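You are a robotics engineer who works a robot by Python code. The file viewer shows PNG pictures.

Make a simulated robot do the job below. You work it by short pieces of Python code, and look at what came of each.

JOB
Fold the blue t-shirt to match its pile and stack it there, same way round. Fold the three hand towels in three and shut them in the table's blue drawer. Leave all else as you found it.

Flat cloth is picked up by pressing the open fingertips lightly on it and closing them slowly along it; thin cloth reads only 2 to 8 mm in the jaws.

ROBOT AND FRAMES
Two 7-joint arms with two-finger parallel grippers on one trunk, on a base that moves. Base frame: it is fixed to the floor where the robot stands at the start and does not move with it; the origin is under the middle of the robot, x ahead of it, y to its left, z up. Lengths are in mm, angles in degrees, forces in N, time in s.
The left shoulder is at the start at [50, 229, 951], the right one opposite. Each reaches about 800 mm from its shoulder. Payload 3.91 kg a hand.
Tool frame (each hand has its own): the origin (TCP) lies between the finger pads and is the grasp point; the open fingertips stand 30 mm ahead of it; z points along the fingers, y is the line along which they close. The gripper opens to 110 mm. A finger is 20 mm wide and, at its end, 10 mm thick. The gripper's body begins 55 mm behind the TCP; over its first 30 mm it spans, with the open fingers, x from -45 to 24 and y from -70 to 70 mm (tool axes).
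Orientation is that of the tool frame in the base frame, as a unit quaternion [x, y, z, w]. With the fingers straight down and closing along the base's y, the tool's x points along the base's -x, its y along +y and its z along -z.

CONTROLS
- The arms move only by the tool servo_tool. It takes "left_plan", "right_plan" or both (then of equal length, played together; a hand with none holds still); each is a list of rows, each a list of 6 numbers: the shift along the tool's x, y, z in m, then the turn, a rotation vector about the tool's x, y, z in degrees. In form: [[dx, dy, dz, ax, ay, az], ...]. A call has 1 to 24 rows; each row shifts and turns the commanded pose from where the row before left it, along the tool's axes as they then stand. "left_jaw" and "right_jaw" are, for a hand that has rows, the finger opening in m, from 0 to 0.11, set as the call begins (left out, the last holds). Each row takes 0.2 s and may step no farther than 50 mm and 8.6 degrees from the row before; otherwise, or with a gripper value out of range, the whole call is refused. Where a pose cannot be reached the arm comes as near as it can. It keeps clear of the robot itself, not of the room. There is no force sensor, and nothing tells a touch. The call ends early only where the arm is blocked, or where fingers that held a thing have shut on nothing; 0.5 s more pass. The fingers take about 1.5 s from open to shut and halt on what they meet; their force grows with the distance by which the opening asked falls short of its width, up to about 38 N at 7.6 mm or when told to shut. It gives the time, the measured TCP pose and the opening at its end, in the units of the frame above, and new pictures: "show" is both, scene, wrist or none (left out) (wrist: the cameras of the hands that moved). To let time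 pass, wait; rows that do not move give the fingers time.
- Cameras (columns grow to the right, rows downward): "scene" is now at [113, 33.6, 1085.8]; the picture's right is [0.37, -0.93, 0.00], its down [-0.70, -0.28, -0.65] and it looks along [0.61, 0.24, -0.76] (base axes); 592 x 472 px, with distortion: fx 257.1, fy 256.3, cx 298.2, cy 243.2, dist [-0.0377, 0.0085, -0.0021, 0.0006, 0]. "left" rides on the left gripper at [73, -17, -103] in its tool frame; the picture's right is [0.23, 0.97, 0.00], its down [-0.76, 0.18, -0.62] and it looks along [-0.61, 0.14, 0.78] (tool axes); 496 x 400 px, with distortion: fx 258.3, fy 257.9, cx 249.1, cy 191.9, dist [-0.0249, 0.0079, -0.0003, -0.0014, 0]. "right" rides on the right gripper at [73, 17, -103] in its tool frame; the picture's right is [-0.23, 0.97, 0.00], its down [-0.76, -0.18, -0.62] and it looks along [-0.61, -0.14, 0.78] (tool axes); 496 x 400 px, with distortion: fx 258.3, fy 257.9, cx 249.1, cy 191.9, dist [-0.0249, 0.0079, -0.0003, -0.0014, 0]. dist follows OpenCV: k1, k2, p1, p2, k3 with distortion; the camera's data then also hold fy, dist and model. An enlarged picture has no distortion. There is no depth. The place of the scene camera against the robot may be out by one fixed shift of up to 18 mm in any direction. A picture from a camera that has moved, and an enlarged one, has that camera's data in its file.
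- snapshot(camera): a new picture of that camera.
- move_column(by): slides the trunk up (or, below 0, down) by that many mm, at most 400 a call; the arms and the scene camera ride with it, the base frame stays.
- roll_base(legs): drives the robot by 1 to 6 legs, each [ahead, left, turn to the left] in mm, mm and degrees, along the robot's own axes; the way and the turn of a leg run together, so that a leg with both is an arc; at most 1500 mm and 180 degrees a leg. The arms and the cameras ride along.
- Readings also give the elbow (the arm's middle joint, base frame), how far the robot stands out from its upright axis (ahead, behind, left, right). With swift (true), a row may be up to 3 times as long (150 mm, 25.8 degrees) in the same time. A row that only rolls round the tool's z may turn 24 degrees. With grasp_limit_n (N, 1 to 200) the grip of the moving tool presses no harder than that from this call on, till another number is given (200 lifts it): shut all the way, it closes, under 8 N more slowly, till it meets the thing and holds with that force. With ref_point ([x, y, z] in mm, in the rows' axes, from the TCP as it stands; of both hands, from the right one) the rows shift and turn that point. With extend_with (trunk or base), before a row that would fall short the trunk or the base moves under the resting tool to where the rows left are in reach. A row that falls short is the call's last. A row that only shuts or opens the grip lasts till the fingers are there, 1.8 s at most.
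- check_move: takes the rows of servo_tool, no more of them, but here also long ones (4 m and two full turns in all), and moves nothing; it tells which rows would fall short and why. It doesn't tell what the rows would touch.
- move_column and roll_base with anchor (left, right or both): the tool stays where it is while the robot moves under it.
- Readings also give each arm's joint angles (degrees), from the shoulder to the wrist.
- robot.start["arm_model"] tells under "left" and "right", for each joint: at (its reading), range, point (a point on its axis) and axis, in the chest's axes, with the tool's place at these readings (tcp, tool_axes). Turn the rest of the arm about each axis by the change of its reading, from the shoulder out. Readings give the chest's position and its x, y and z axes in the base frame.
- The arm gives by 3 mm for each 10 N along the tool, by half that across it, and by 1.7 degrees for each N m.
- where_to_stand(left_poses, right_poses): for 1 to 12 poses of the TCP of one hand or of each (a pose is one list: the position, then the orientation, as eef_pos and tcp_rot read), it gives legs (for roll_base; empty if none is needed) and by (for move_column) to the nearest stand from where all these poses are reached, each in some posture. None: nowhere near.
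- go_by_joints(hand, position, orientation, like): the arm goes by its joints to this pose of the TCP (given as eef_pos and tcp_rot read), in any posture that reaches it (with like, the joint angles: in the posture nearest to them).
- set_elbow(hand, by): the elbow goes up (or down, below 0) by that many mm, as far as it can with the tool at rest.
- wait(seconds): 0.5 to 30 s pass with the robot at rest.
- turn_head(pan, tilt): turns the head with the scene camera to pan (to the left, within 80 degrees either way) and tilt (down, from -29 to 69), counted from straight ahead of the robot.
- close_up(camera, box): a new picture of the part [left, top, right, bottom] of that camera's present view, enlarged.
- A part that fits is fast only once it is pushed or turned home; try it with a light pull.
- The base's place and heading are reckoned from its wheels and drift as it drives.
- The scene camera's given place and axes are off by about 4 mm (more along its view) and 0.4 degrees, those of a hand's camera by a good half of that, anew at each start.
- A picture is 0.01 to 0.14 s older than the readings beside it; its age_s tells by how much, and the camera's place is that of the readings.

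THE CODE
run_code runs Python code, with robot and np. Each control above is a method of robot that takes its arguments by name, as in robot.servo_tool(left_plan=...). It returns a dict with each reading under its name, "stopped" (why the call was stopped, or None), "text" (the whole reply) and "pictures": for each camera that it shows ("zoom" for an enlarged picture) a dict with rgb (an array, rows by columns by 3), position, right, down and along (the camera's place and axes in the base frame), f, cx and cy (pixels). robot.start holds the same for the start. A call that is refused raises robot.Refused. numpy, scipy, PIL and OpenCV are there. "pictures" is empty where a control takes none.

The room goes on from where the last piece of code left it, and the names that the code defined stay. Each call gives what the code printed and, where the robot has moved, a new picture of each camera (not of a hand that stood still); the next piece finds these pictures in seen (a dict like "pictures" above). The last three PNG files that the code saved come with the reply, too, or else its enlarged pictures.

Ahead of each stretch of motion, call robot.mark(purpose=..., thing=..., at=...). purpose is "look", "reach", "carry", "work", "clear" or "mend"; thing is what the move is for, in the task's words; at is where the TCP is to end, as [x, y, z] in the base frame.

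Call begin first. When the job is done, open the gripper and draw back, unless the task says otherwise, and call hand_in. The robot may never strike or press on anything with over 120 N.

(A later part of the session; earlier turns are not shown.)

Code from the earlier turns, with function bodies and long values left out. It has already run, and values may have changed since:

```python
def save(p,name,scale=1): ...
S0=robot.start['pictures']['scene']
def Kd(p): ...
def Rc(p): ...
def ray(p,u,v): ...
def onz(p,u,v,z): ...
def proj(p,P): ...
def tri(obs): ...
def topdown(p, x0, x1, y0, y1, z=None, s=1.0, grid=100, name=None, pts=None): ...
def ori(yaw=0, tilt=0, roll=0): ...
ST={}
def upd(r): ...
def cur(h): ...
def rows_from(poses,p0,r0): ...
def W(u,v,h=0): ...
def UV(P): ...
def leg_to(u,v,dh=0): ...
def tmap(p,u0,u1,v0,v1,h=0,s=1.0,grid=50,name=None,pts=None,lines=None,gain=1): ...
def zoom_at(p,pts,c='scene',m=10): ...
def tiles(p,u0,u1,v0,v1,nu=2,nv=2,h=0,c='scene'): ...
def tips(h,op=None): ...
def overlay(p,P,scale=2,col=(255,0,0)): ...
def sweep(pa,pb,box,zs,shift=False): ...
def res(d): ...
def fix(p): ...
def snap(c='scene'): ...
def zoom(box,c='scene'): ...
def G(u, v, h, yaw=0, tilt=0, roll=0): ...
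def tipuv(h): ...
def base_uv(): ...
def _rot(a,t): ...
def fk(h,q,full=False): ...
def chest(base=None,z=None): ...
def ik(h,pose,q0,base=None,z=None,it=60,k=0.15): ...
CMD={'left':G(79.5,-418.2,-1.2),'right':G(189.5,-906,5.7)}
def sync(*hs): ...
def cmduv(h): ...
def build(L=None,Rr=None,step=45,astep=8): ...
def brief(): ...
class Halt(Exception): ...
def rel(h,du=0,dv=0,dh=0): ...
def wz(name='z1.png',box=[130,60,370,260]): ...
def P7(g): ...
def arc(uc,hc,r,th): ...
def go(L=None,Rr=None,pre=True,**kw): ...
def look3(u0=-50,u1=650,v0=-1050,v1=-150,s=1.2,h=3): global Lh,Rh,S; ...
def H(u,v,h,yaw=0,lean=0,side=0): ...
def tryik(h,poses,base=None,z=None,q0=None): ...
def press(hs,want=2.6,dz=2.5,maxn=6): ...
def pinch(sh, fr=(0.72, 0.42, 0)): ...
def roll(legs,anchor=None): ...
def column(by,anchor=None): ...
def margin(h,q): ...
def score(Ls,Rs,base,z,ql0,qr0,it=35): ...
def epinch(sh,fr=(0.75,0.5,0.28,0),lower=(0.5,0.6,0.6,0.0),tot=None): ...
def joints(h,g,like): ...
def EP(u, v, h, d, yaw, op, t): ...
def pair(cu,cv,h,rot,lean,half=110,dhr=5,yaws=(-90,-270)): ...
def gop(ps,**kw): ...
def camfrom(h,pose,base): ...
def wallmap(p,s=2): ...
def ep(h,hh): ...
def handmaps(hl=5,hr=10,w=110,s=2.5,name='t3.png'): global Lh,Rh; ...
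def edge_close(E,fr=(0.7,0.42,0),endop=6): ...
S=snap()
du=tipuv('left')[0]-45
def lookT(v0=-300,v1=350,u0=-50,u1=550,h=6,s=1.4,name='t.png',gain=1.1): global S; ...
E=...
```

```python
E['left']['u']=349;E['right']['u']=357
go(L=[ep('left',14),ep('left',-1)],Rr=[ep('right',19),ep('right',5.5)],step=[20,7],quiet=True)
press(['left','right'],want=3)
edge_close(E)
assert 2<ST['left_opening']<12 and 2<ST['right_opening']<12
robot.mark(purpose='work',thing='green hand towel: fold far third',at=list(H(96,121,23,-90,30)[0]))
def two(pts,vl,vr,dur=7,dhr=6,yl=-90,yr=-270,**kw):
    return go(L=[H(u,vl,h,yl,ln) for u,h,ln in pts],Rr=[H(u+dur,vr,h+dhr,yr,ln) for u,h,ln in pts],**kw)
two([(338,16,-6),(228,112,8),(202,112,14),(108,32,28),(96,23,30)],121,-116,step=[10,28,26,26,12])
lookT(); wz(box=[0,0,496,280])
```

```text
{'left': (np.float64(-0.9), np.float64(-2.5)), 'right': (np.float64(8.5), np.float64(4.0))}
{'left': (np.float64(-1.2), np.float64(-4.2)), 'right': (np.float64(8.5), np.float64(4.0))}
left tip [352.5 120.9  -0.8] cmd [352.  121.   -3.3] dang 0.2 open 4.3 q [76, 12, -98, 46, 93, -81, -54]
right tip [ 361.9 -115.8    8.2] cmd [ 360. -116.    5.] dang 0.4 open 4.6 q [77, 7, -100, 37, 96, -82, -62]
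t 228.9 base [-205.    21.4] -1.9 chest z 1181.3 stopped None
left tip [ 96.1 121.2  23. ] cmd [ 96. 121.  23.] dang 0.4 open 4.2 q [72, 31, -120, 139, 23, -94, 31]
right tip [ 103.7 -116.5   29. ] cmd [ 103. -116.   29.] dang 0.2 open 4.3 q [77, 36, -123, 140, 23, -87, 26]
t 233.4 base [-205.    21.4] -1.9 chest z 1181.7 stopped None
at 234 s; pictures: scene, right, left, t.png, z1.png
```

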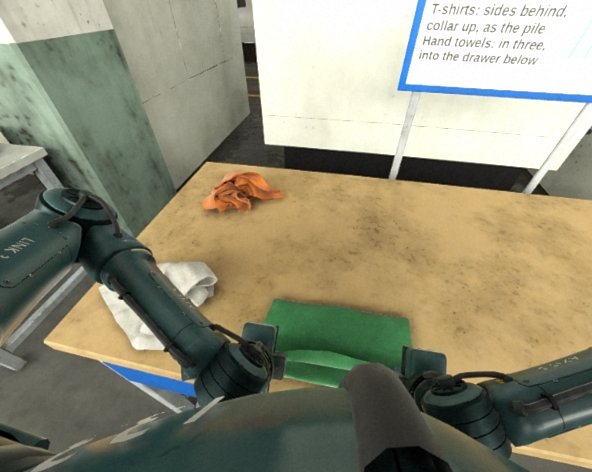

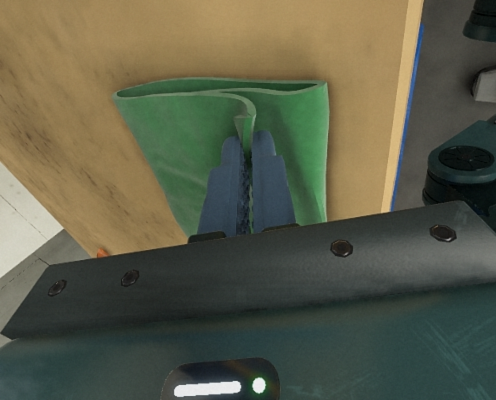

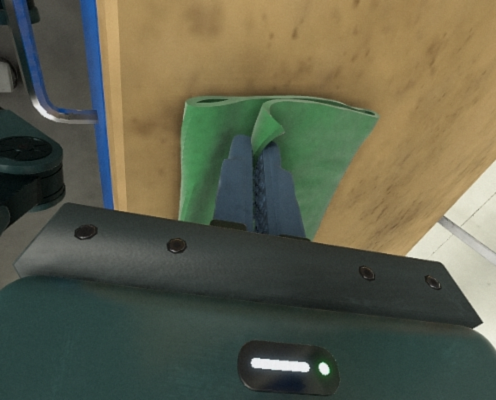

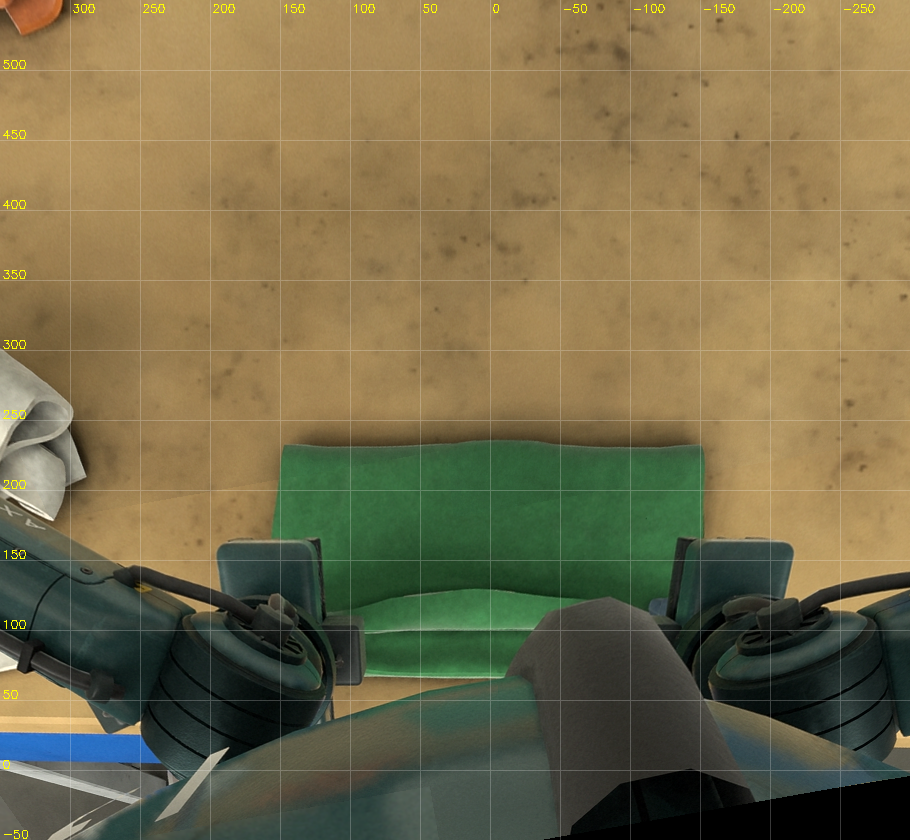

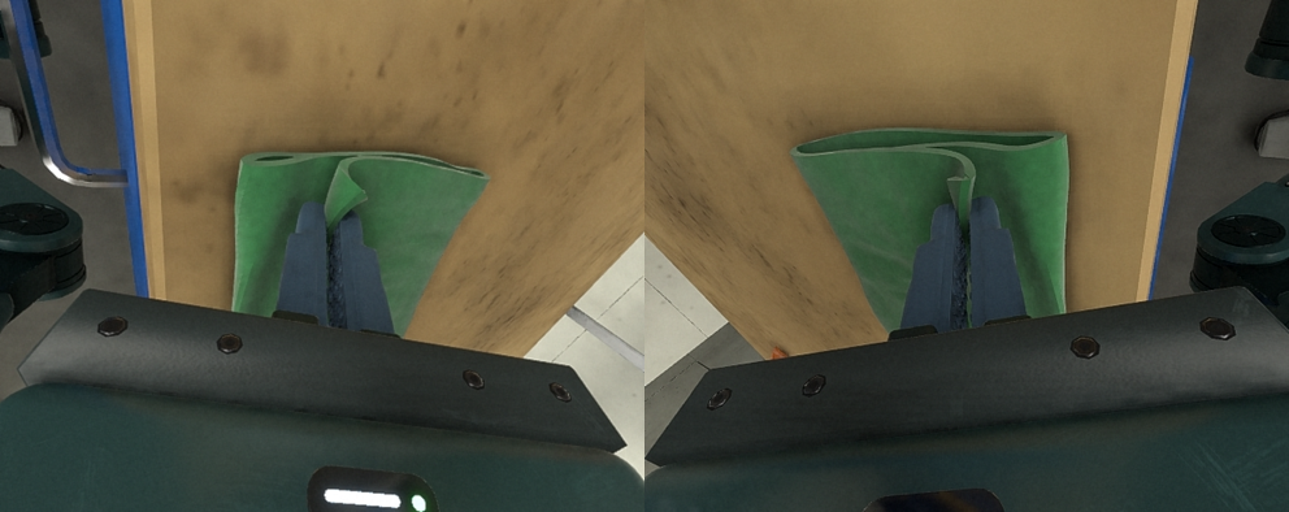

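```python
robot.mark(purpose='clear',thing='green hand towel',at=list(H(60,200,130,-60,0)[0]))
two([(93,25,22),(90,24,14)],121,-116,lj=28,rj=28,quiet=True)
two([(45,21,0)],121,-116,step=14,quiet=True)
go(L=[H(50,125,60,-88,-6),H(120,200,170,-60,0)],Rr=[H(55,-118,66,-272,-6),H(120,-200,175,-300,0)],step=[25,40])
lookT(v0=-250,v1=650,u1=850,s=1.1)
Zw=zoom([85,245,235,365]); save(Zw,'z1.png',1.8)
Zo=zoom([190,155,295,225]); save(Zo,'z2.png',1.8)
```

```text
left tip [120.4 200.4 170. ] cmd [120. 200. 170.] dang 0.3 open 28.1 q [94, 58, -93, 135, 92, -89, 19]
right tip [ 121.3 -200.3  175.5] cmd [ 120. -200.  175.] dang 0.5 open 28.3 q [104, 60, -102, 132, 95, -85, 9]
t 237.6 base [-205.    21.4] -1.9 chest z 1181.2 stopped None
at 238 s; pictures: scene, right, left, t.png, z1.png, z2.png
```

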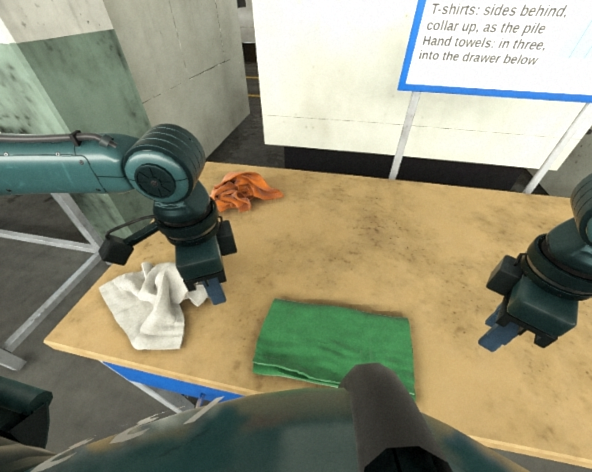

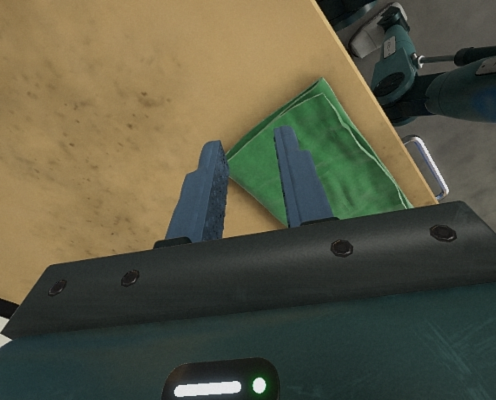

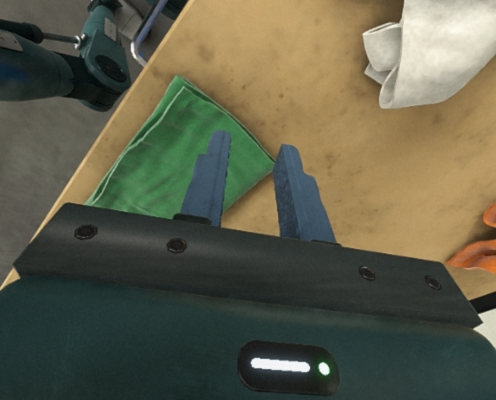

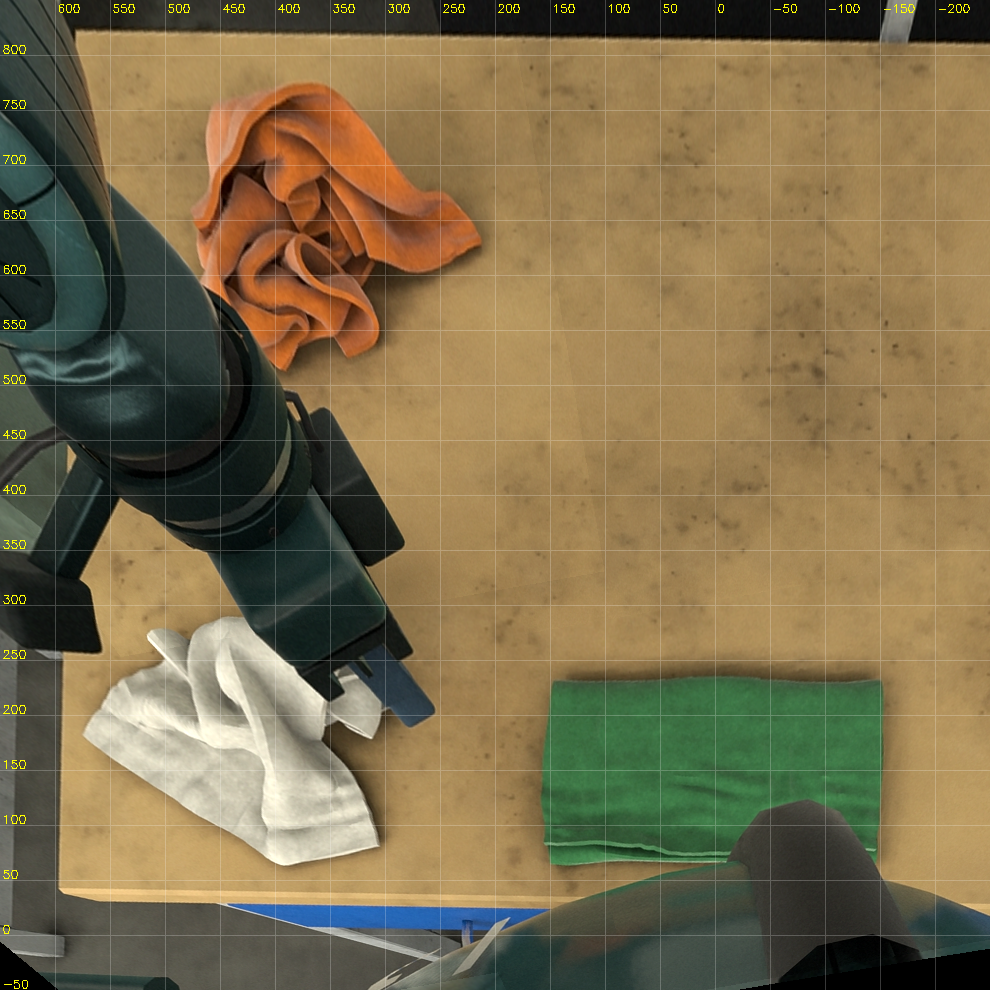

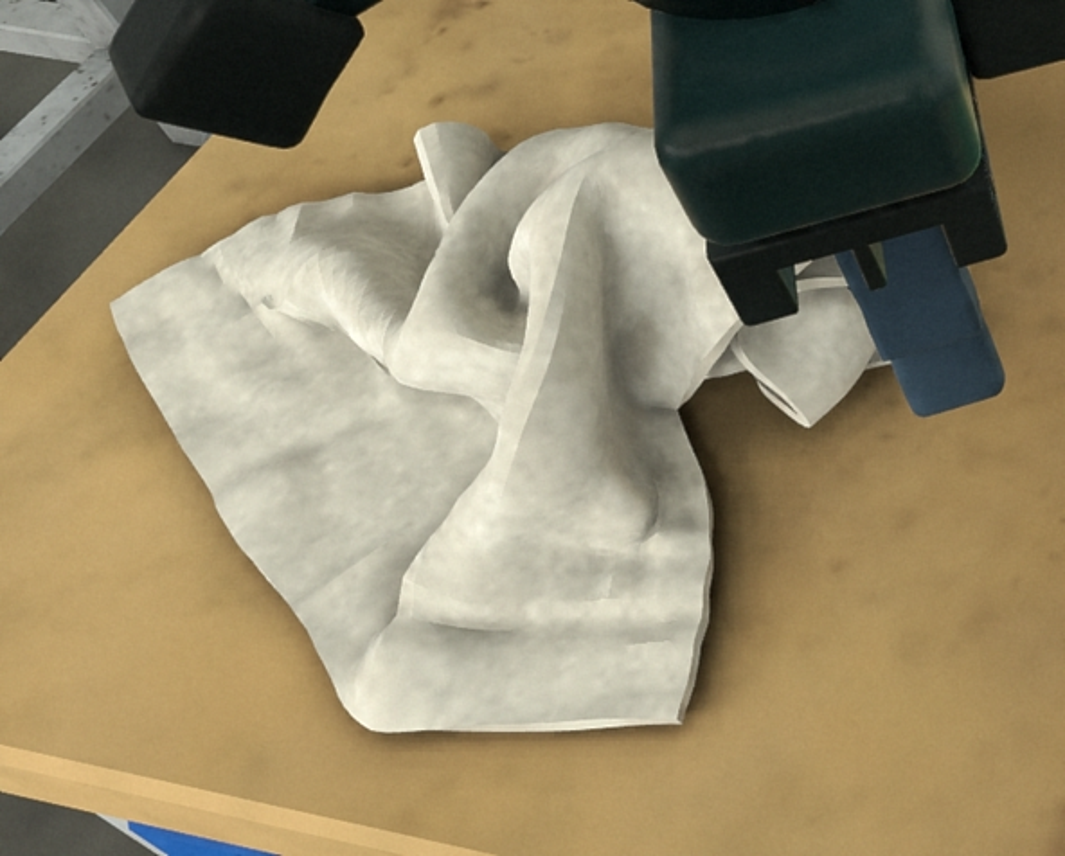

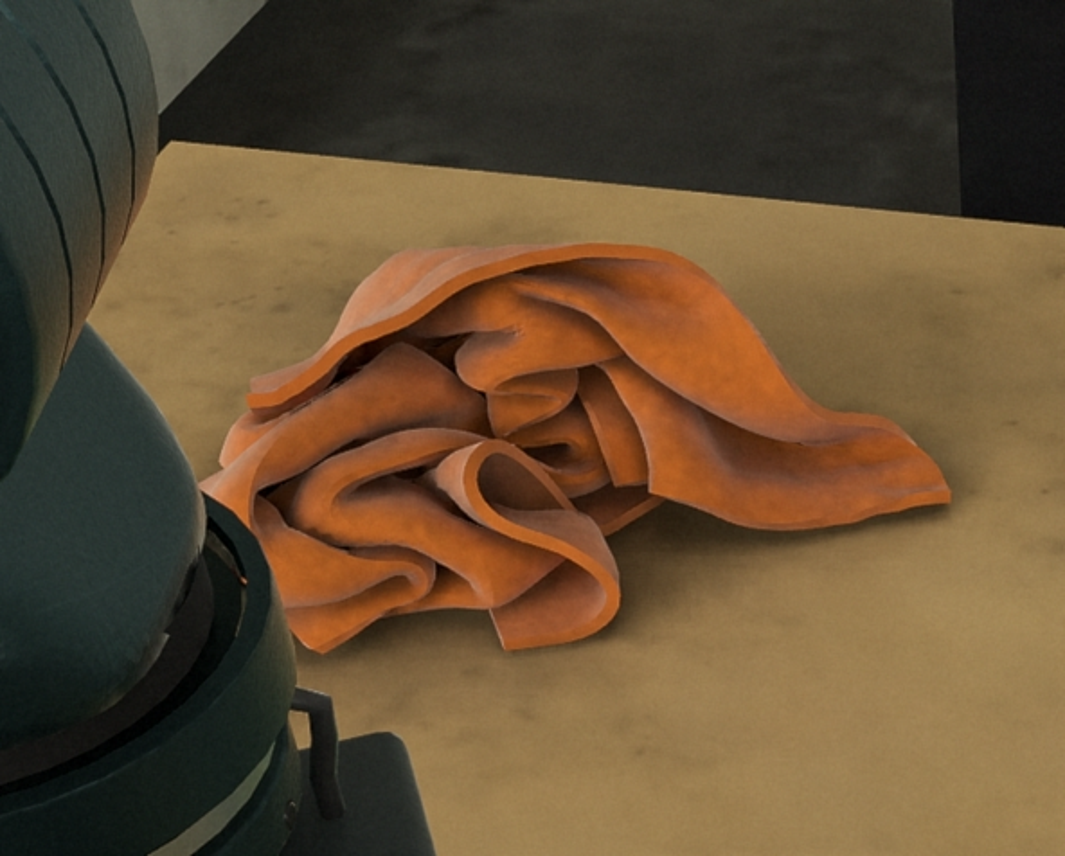

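```python
Sprev=S
robot.mark(purpose='look',thing='room to the left of the table',at=list(CMD['left'][0]))
upd(robot.turn_head(pan=55,tilt=40))
Sl=snap(); save(Sl,'s.png',2)
S0f=fix(S0)
X,e=tri([(S0f,86,46),(Sprev,46,148)]); print(UV(X),e)
```

```text
[ 941.3 1591.8  -52.8] [21.6, 21.6]
at 239 s; pictures: scene, s.png
```

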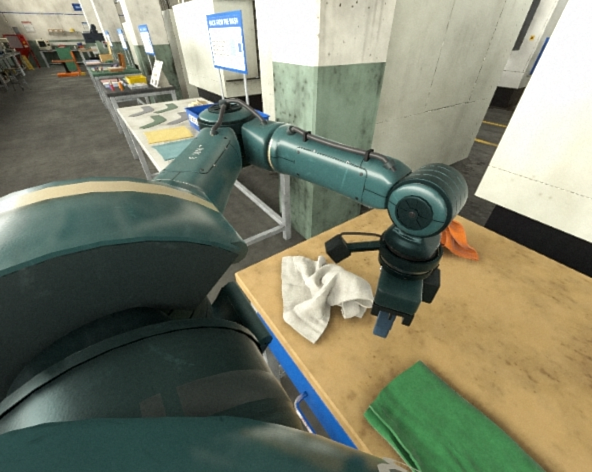

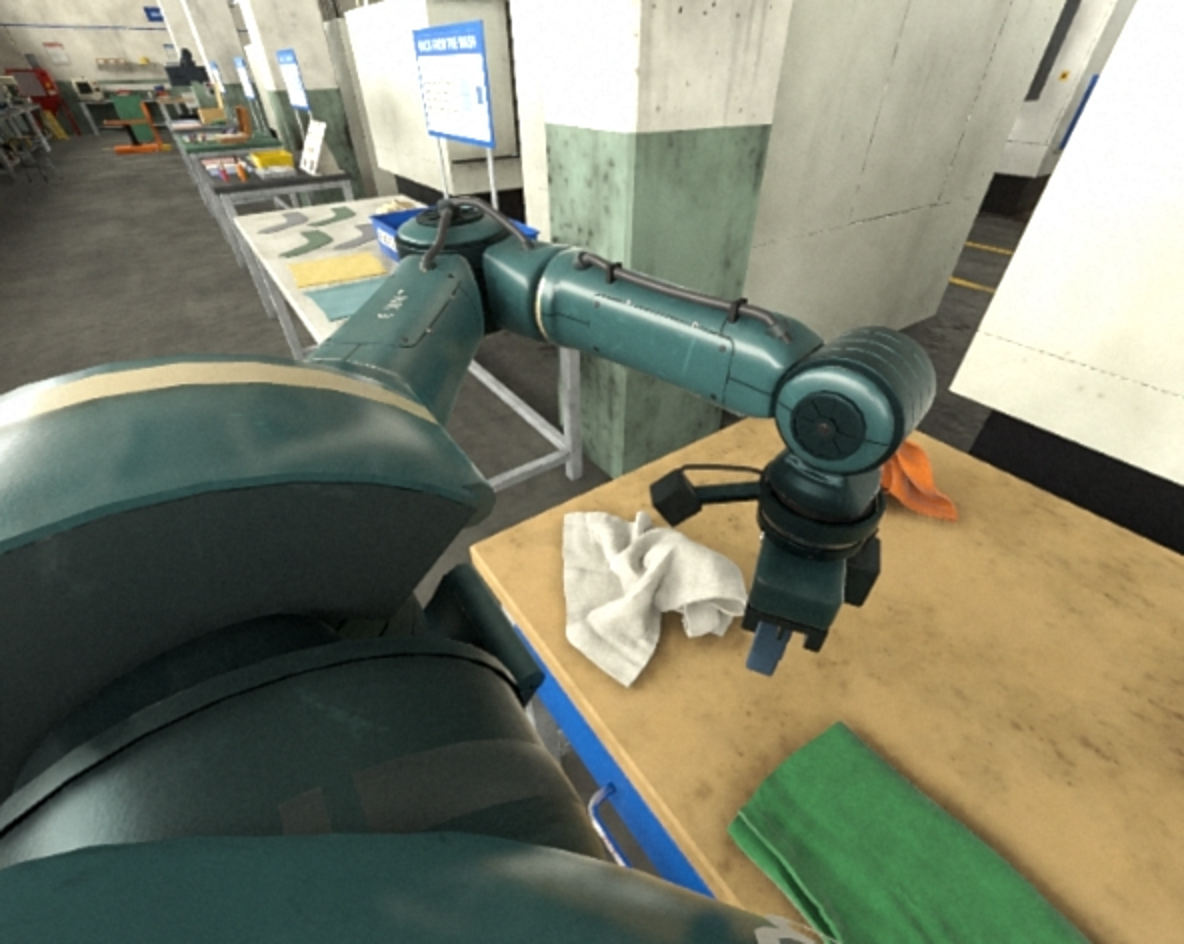

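```python
print(UV(onz(Sl,287,239,0)),UV(onz(Sl,311,238,0)))
robot.mark(purpose='reach',thing='white hand towel',at=list(W(180,540,170)))
roll([leg_to(-225,395,-0.8)])
upd(robot.turn_head(pan=0,tilt=50)); brief()
lookT(v0=100,v1=680,u1=850,s=1.2,h=4)
Zw=zoom_at(S,[(40,250,0),(40,610,0),(340,250,50),(340,610,50)]); save(Zw,'z1.png',1.8)
Zo=zoom_at(S,[(480,190,0),(480,500,0),(760,190,70),(760,500,70)]); save(Zo,'z2.png',1.8)
```

```text
[ 791.3 1463.1 -799. ] [ 956.6 1355.7 -799. ]
left tip [ 96.9 577.7 170. ] cmd [ 96.8 577.3 170.1] dang 0.0 open 28.1 q [94, 57, -93, 135, 92, -89, 19]
right tip [103.4 177.9 174.7] cmd [103.4 177.5 174.7] dang 0.0 open 28.3 q [104, 60, -102, 132, 95, -85, 9]
t 244.6 base [-227.   395.2] -1.1 chest z 1181.3 stopped None
at 245 s; pictures: scene, right, left, t.png, z1.png, z2.png
```

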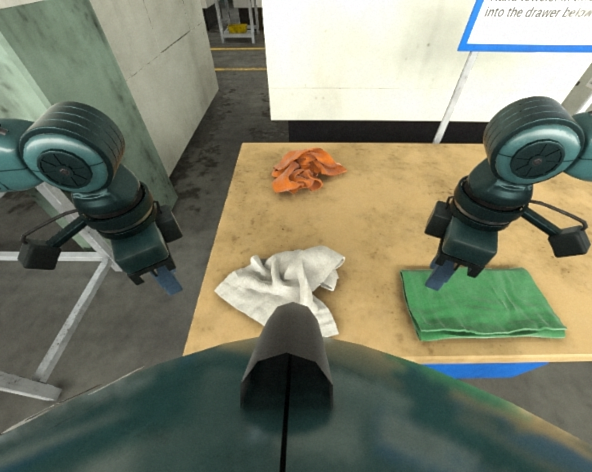

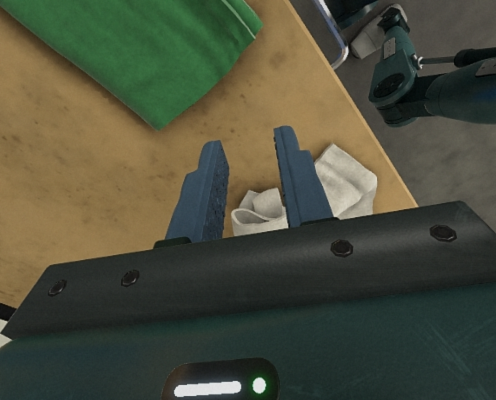

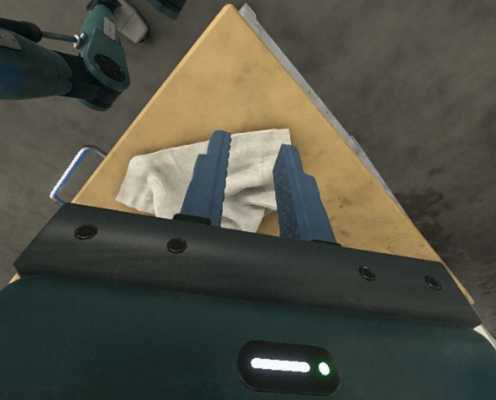

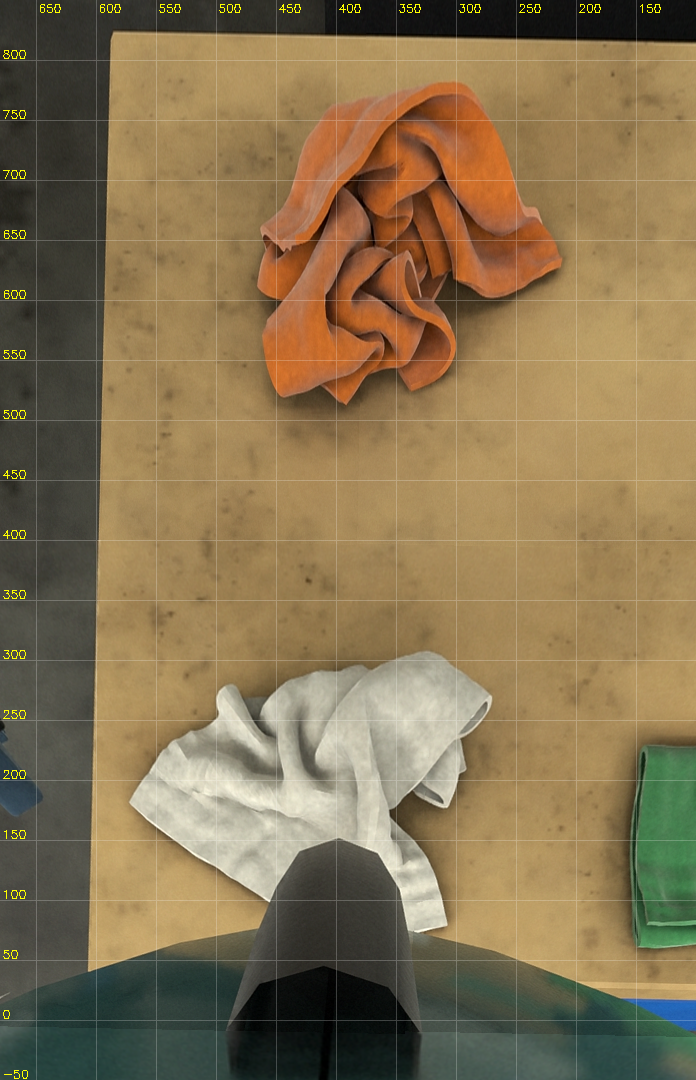

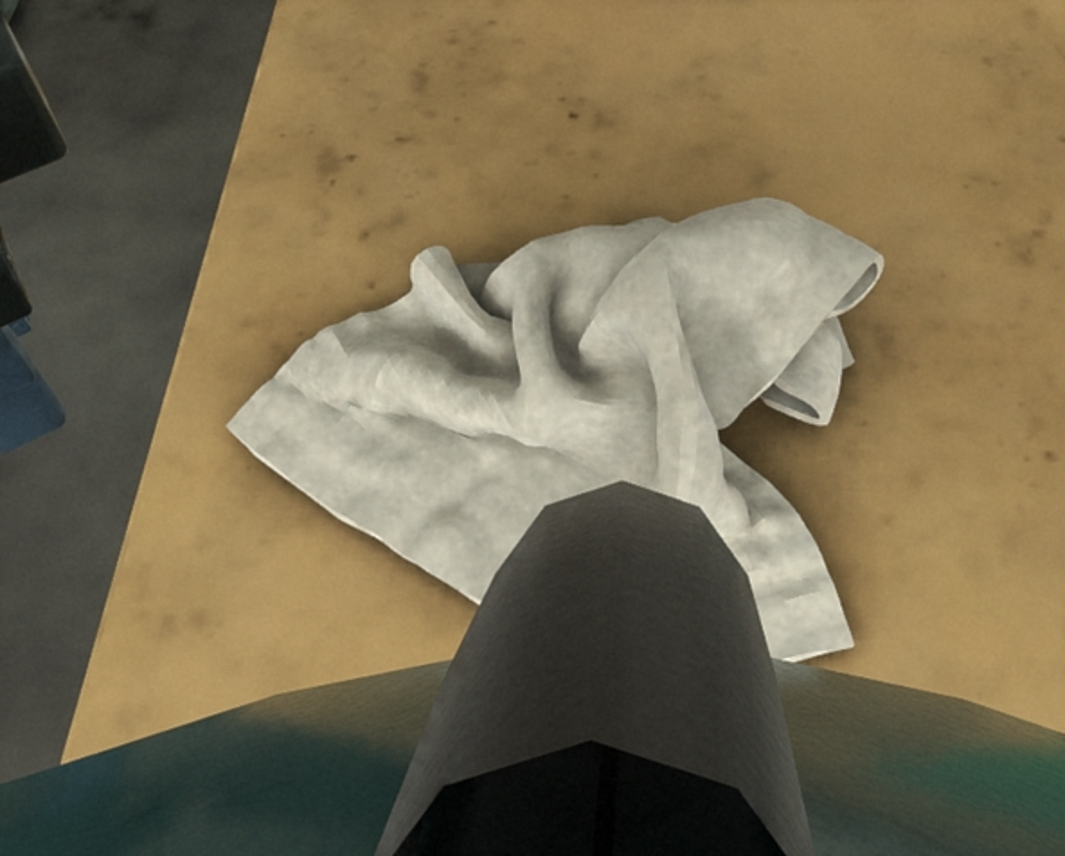

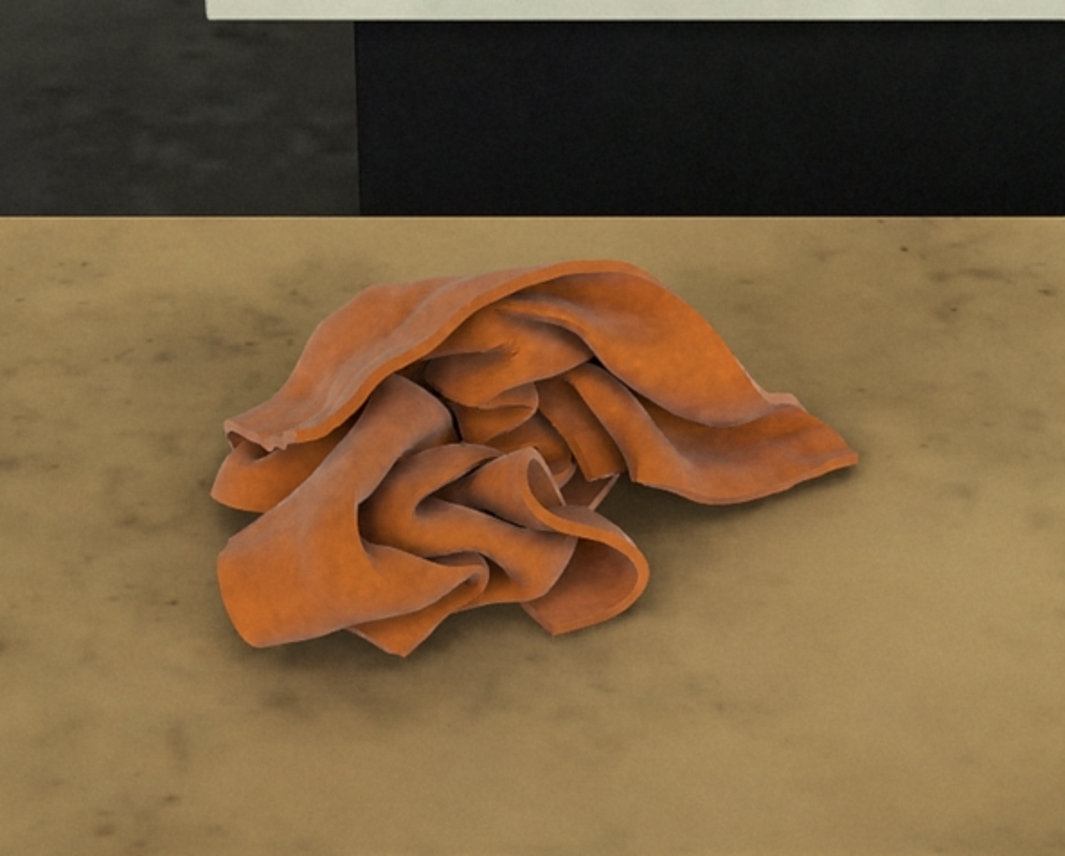

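```python
E={'left':dict(u=190,v=528,d=(-0.85,0.53),yaw=-122,op=40,t0=4,t1=10),'right':dict(u=107,v=342,d=(-0.97,-0.24),yaw=-256,op=40,t0=4,t1=10)}
robot.mark(purpose='reach',thing='white hand towel: two corners',at=list(ep('left',3)[0]))
go(L=[ep('left',50)],Rr=[ep('right',55)],lj=40,rj=40)
handmaps(); wz(box=[60,0,440,260])
```

```text
left tip [173.3 538.8  48.5] cmd [173.1 538.6  48.6] dang 0.2 open 40.2 q [82, 45, -103, 116, 74, -73, -47]
right tip [ 87.6 337.5  53.6] cmd [ 87.6 337.2  53.6] dang 0.2 open 40.3 q [87, 24, -110, 124, 71, -74, -2]
t 246.7 base [-227.   395.2] -1.1 chest z 1181.8 stopped None
at 247 s; pictures: scene, right, left, t3.png, z1.png
```

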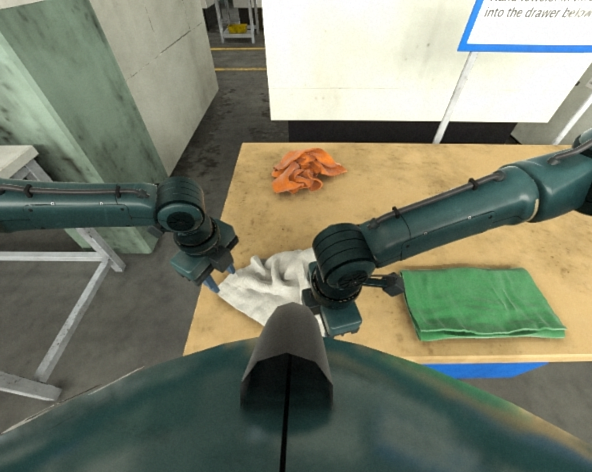

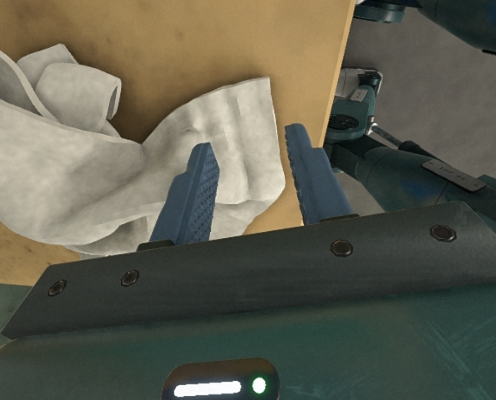

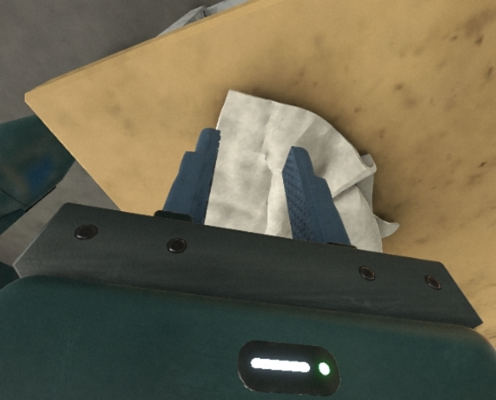

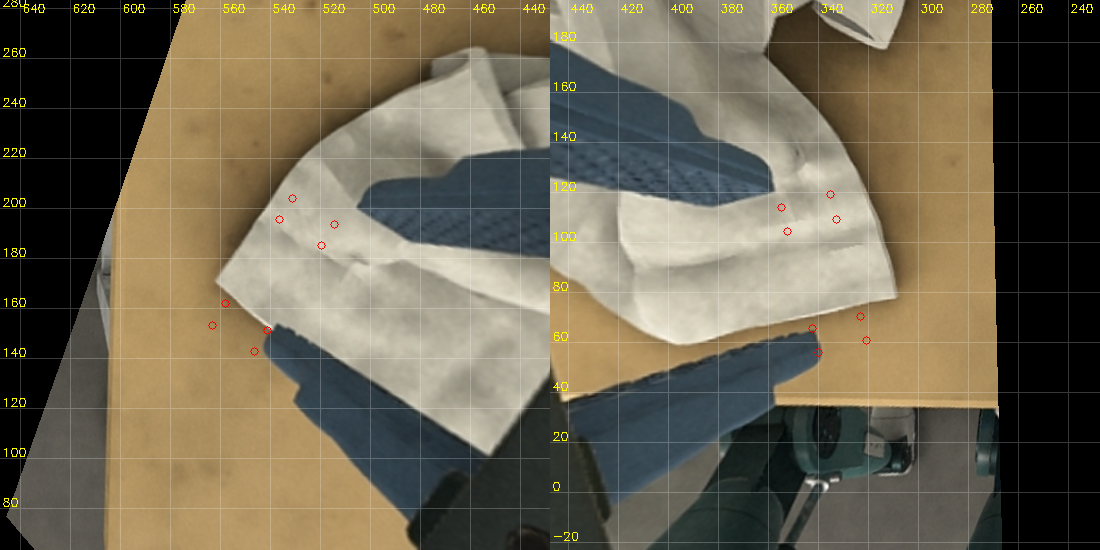

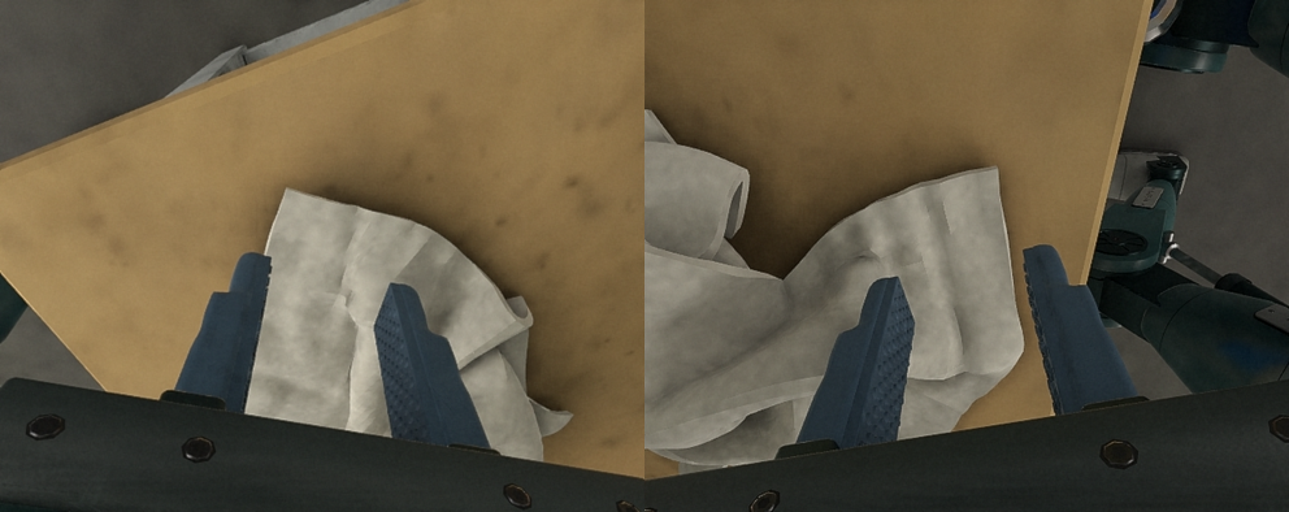

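```python
E['left'].update(u=183,v=521);E['right'].update(u=105.5,v=343)
go(L=[ep('left',16),ep('left',0)],Rr=[ep('right',21),ep('right',5.5)],step=[20,7],quiet=True)
press(['left','right'],want=3)
edge_close(E)
wz(box=[100,20,400,260])
```

```text
{'left': (np.float64(2.8), np.float64(-1.4)), 'right': (np.float64(6.7), np.float64(4.1))}
left tip [180.  522.9   2.7] cmd [180.5 522.6  -0.5] dang 0.1 open 7.4 q [75, 43, -105, 114, 62, -65, -43]
right tip [101.6 342.7   7.4] cmd [102.6 342.3   5. ] dang 0.1 open 4.1 q [82, 23, -115, 120, 57, -70, 2]
t 250.6 base [-227.   395.2] -1.1 chest z 1181.8 stopped None
at 251 s; pictures: scene, right, left, z1.png
```

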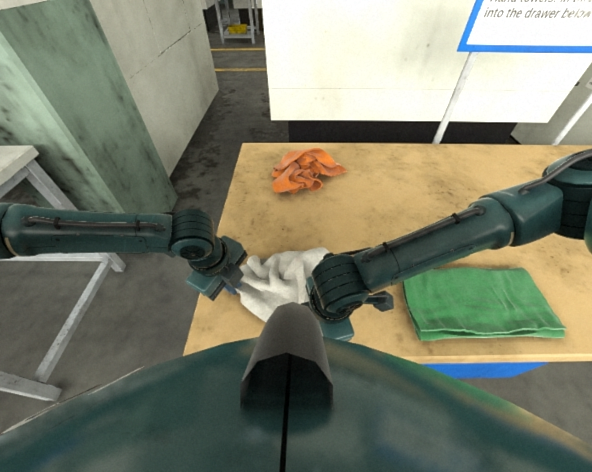

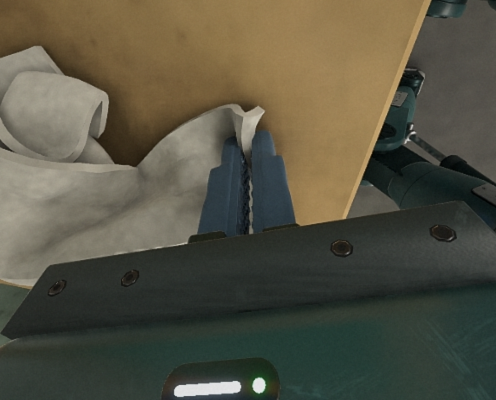

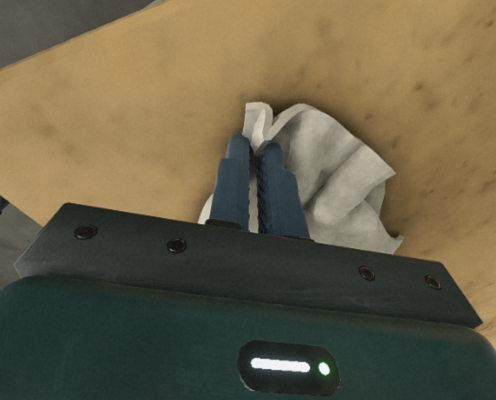

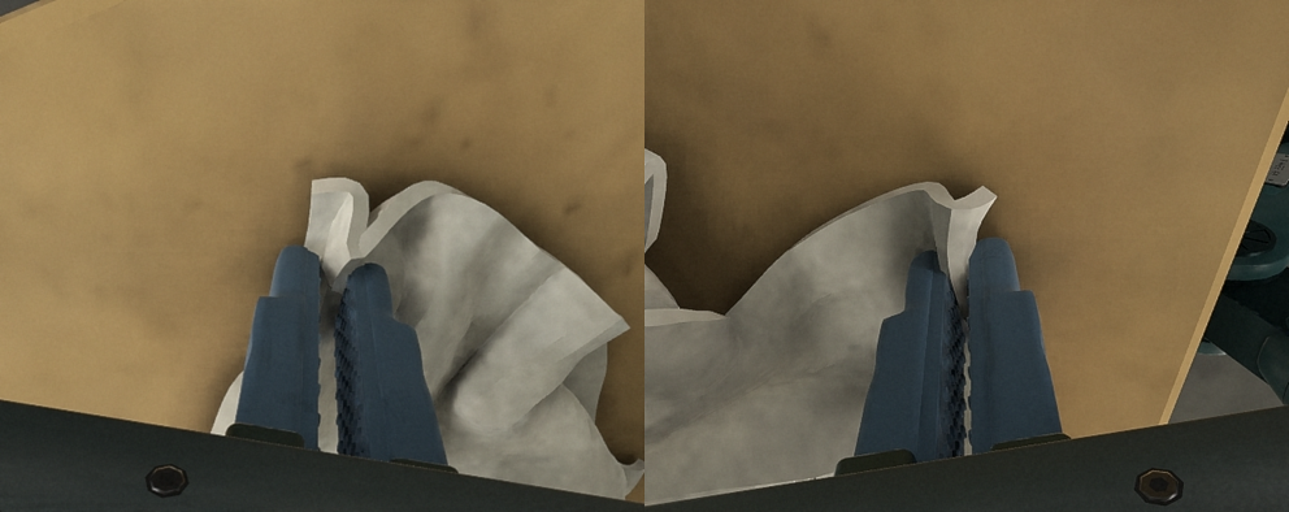

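```python
robot.mark(purpose='work',thing='white hand towel: lift and spread',at=list(H(300,508,510,-90,45)[0]))
Lw=[H(178,522,30,-120,6),H(165,512,130,-100,5),H(190,507,260,-90,14),H(300,508,510,-90,45)]
Rw=[H(104,340,36,-258,6),H(150,285,136,-270,5),H(197,268,266,-270,14),H(307,267,516,-270,45)]
go(L=Lw,Rr=Rw,step=[14,28,32,32])
S=snap(); save(S,'s.png',1.5)
```

```text
left tip [298.8 505.7 510.4] cmd [300. 508. 510.] dang 0.4 open 3.6 q [122, 32, -77, 96, 80, -97, -27]
right tip [306.5 269.2 516.9] cmd [307. 267. 516.] dang 0.5 open 4.1 q [128, 31, -85, 92, 85, -91, -30]
t 255.6 base [-227.   395.2] -1.1 chest z 1181.2 stopped None
at 256 s; pictures: scene, right, left, s.png
```

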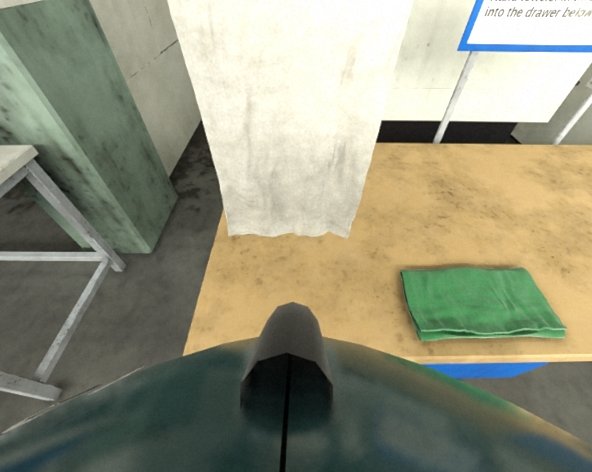

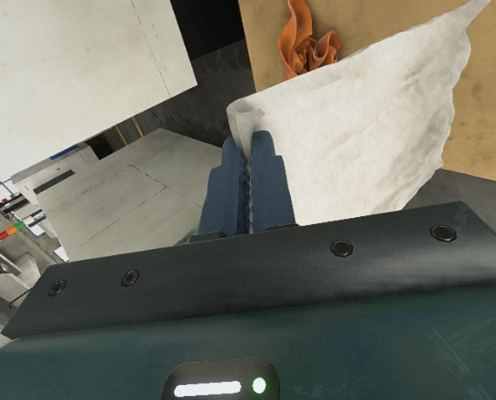

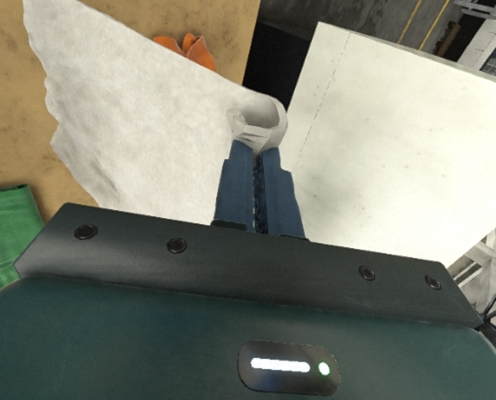

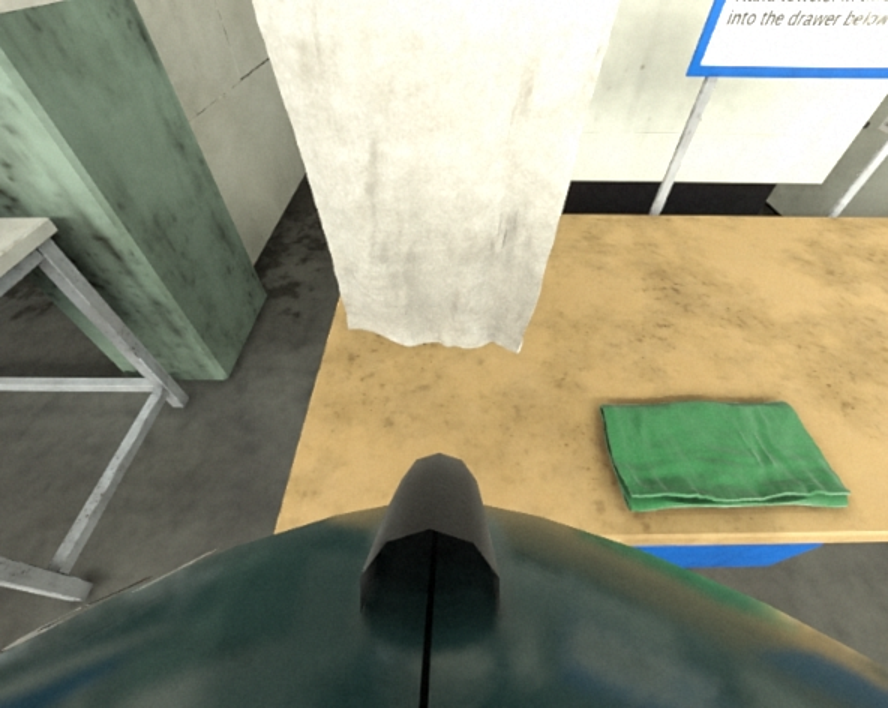

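```python
robot.mark(purpose='work',thing='white hand towel: lay it flat',at=list(H(55,503,118,-90,0)[0]))
VL,VR=503,272
two([(385,490,48),(388,450,46),(350,408,42),(200,260,22),(55,118,-4)],VL,VR,step=[22,16,20,28,28])
lookT(v0=150,v1=650,u1=520,s=1.4); wz(box=[0,0,496,280])
```

```text
left tip [ 56.5 503.2 118.5] cmd [ 55. 503. 118.] dang 0.1 open 3.6 q [85, 40, -95, 134, 85, -86, 5]
right tip [ 62.6 272.5 124.5] cmd [ 62. 272. 124.] dang 0.2 open 3.9 q [95, 39, -104, 132, 90, -79, 1]
t 263.2 base [-227.   395.2] -1.1 chest z 1181.3 stopped None
at 263 s; pictures: scene, right, left, t.png, z1.png
```

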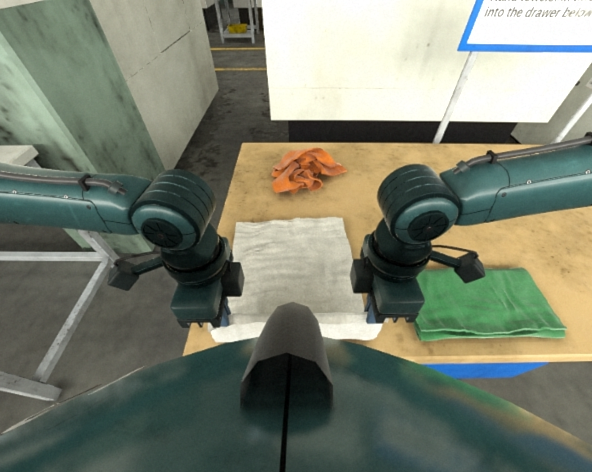

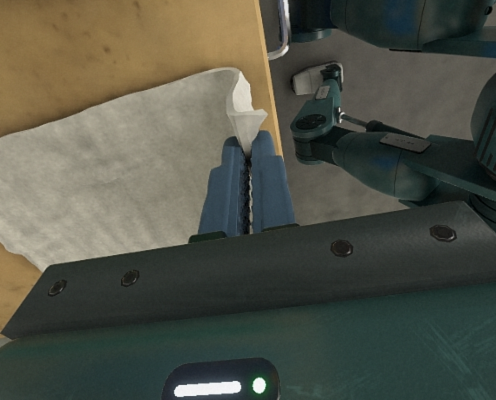

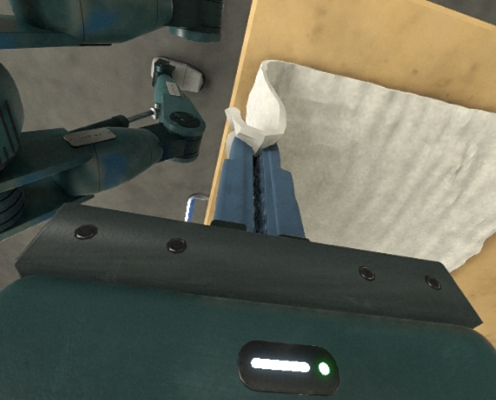

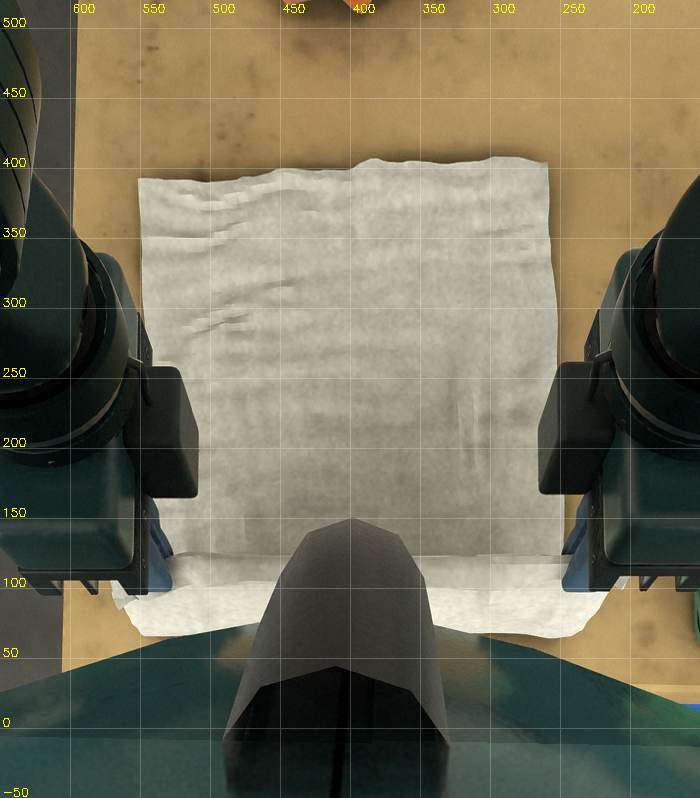

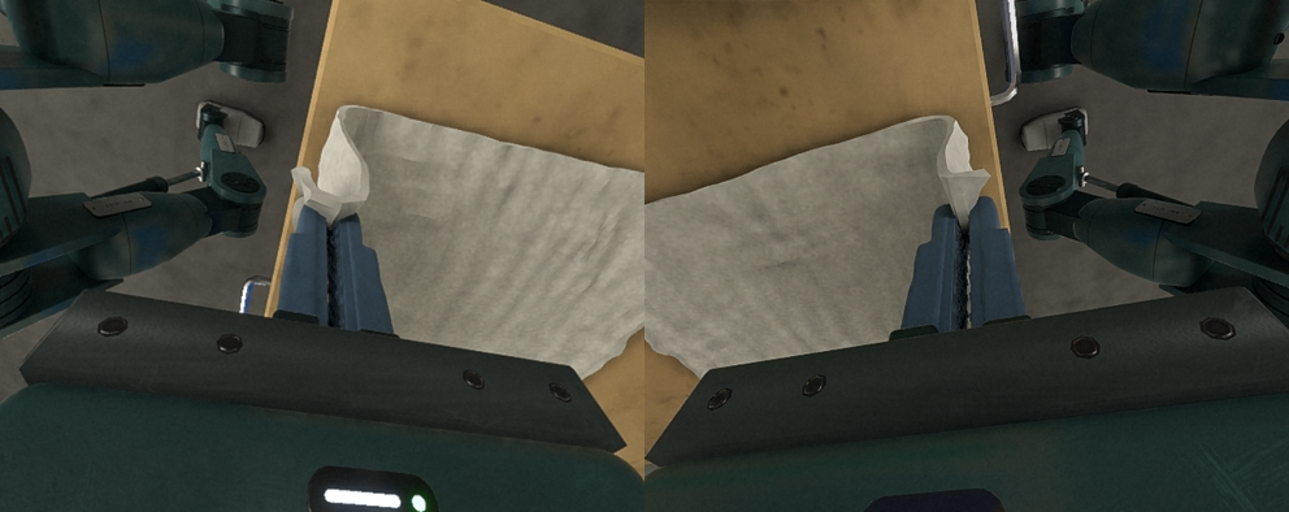

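```python
robot.mark(purpose='work',thing='white hand towel: fold near third',at=list(H(168,505,17,-90,-32)[0]))
VL,VR=505,274
two([(52,108,-10),(76,99,-16),(156,27,-30),(167,17,-32)],VL,VR,dur=12,step=[12,25,25,12],quiet=True)
lookT(v0=150,v1=650,u1=520,s=1.4,name='t2.png')
robot.mark(purpose='clear',thing='white hand towel: near third',at=list(H(222,505,16,-90,-4)[0]))
two([(170,19,-24),(173,18,-16)],VL,VR,dur=12,lj=28,rj=28,quiet=True)
two([(222,16,-4)],VL,VR,dur=12,step=14,quiet=True)
E={'left':dict(u=351,v=520,d=(1,0.04),yaw=-88,op=42,t0=4,t1=10),'right':dict(u=371,v=287,d=(1,0.04),yaw=-268,op=42,t0=4,t1=10)}
robot.mark(purpose='reach',thing='white hand towel: far corners',at=list(ep('left',3)[0]))
go(L=[H(275,510,42,-90,-4),ep('left',36)],Rr=[H(287,280,48,-270,-4),ep('right',41)],lj=42,rj=42,step=35)
lookT(v0=150,v1=650,u1=520,s=1.4); handmaps()
```

```text
left tip [372.1 520.9  33.4] cmd [371.9 520.8  34.5] dang 0.2 open 41.6 q [79, 12, -95, 43, 90, -81, -56]
right tip [390.8 287.7  39.7] cmd [391.9 287.8  39.5] dang 0.2 open 41.9 q [79, -8, -100, 9, 98, -82, -76]
t 270.8 base [-227.   395.2] -1.1 chest z 1181.0 stopped None
at 271 s; pictures: scene, right, left, t2.png, t.png, t3.png
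```

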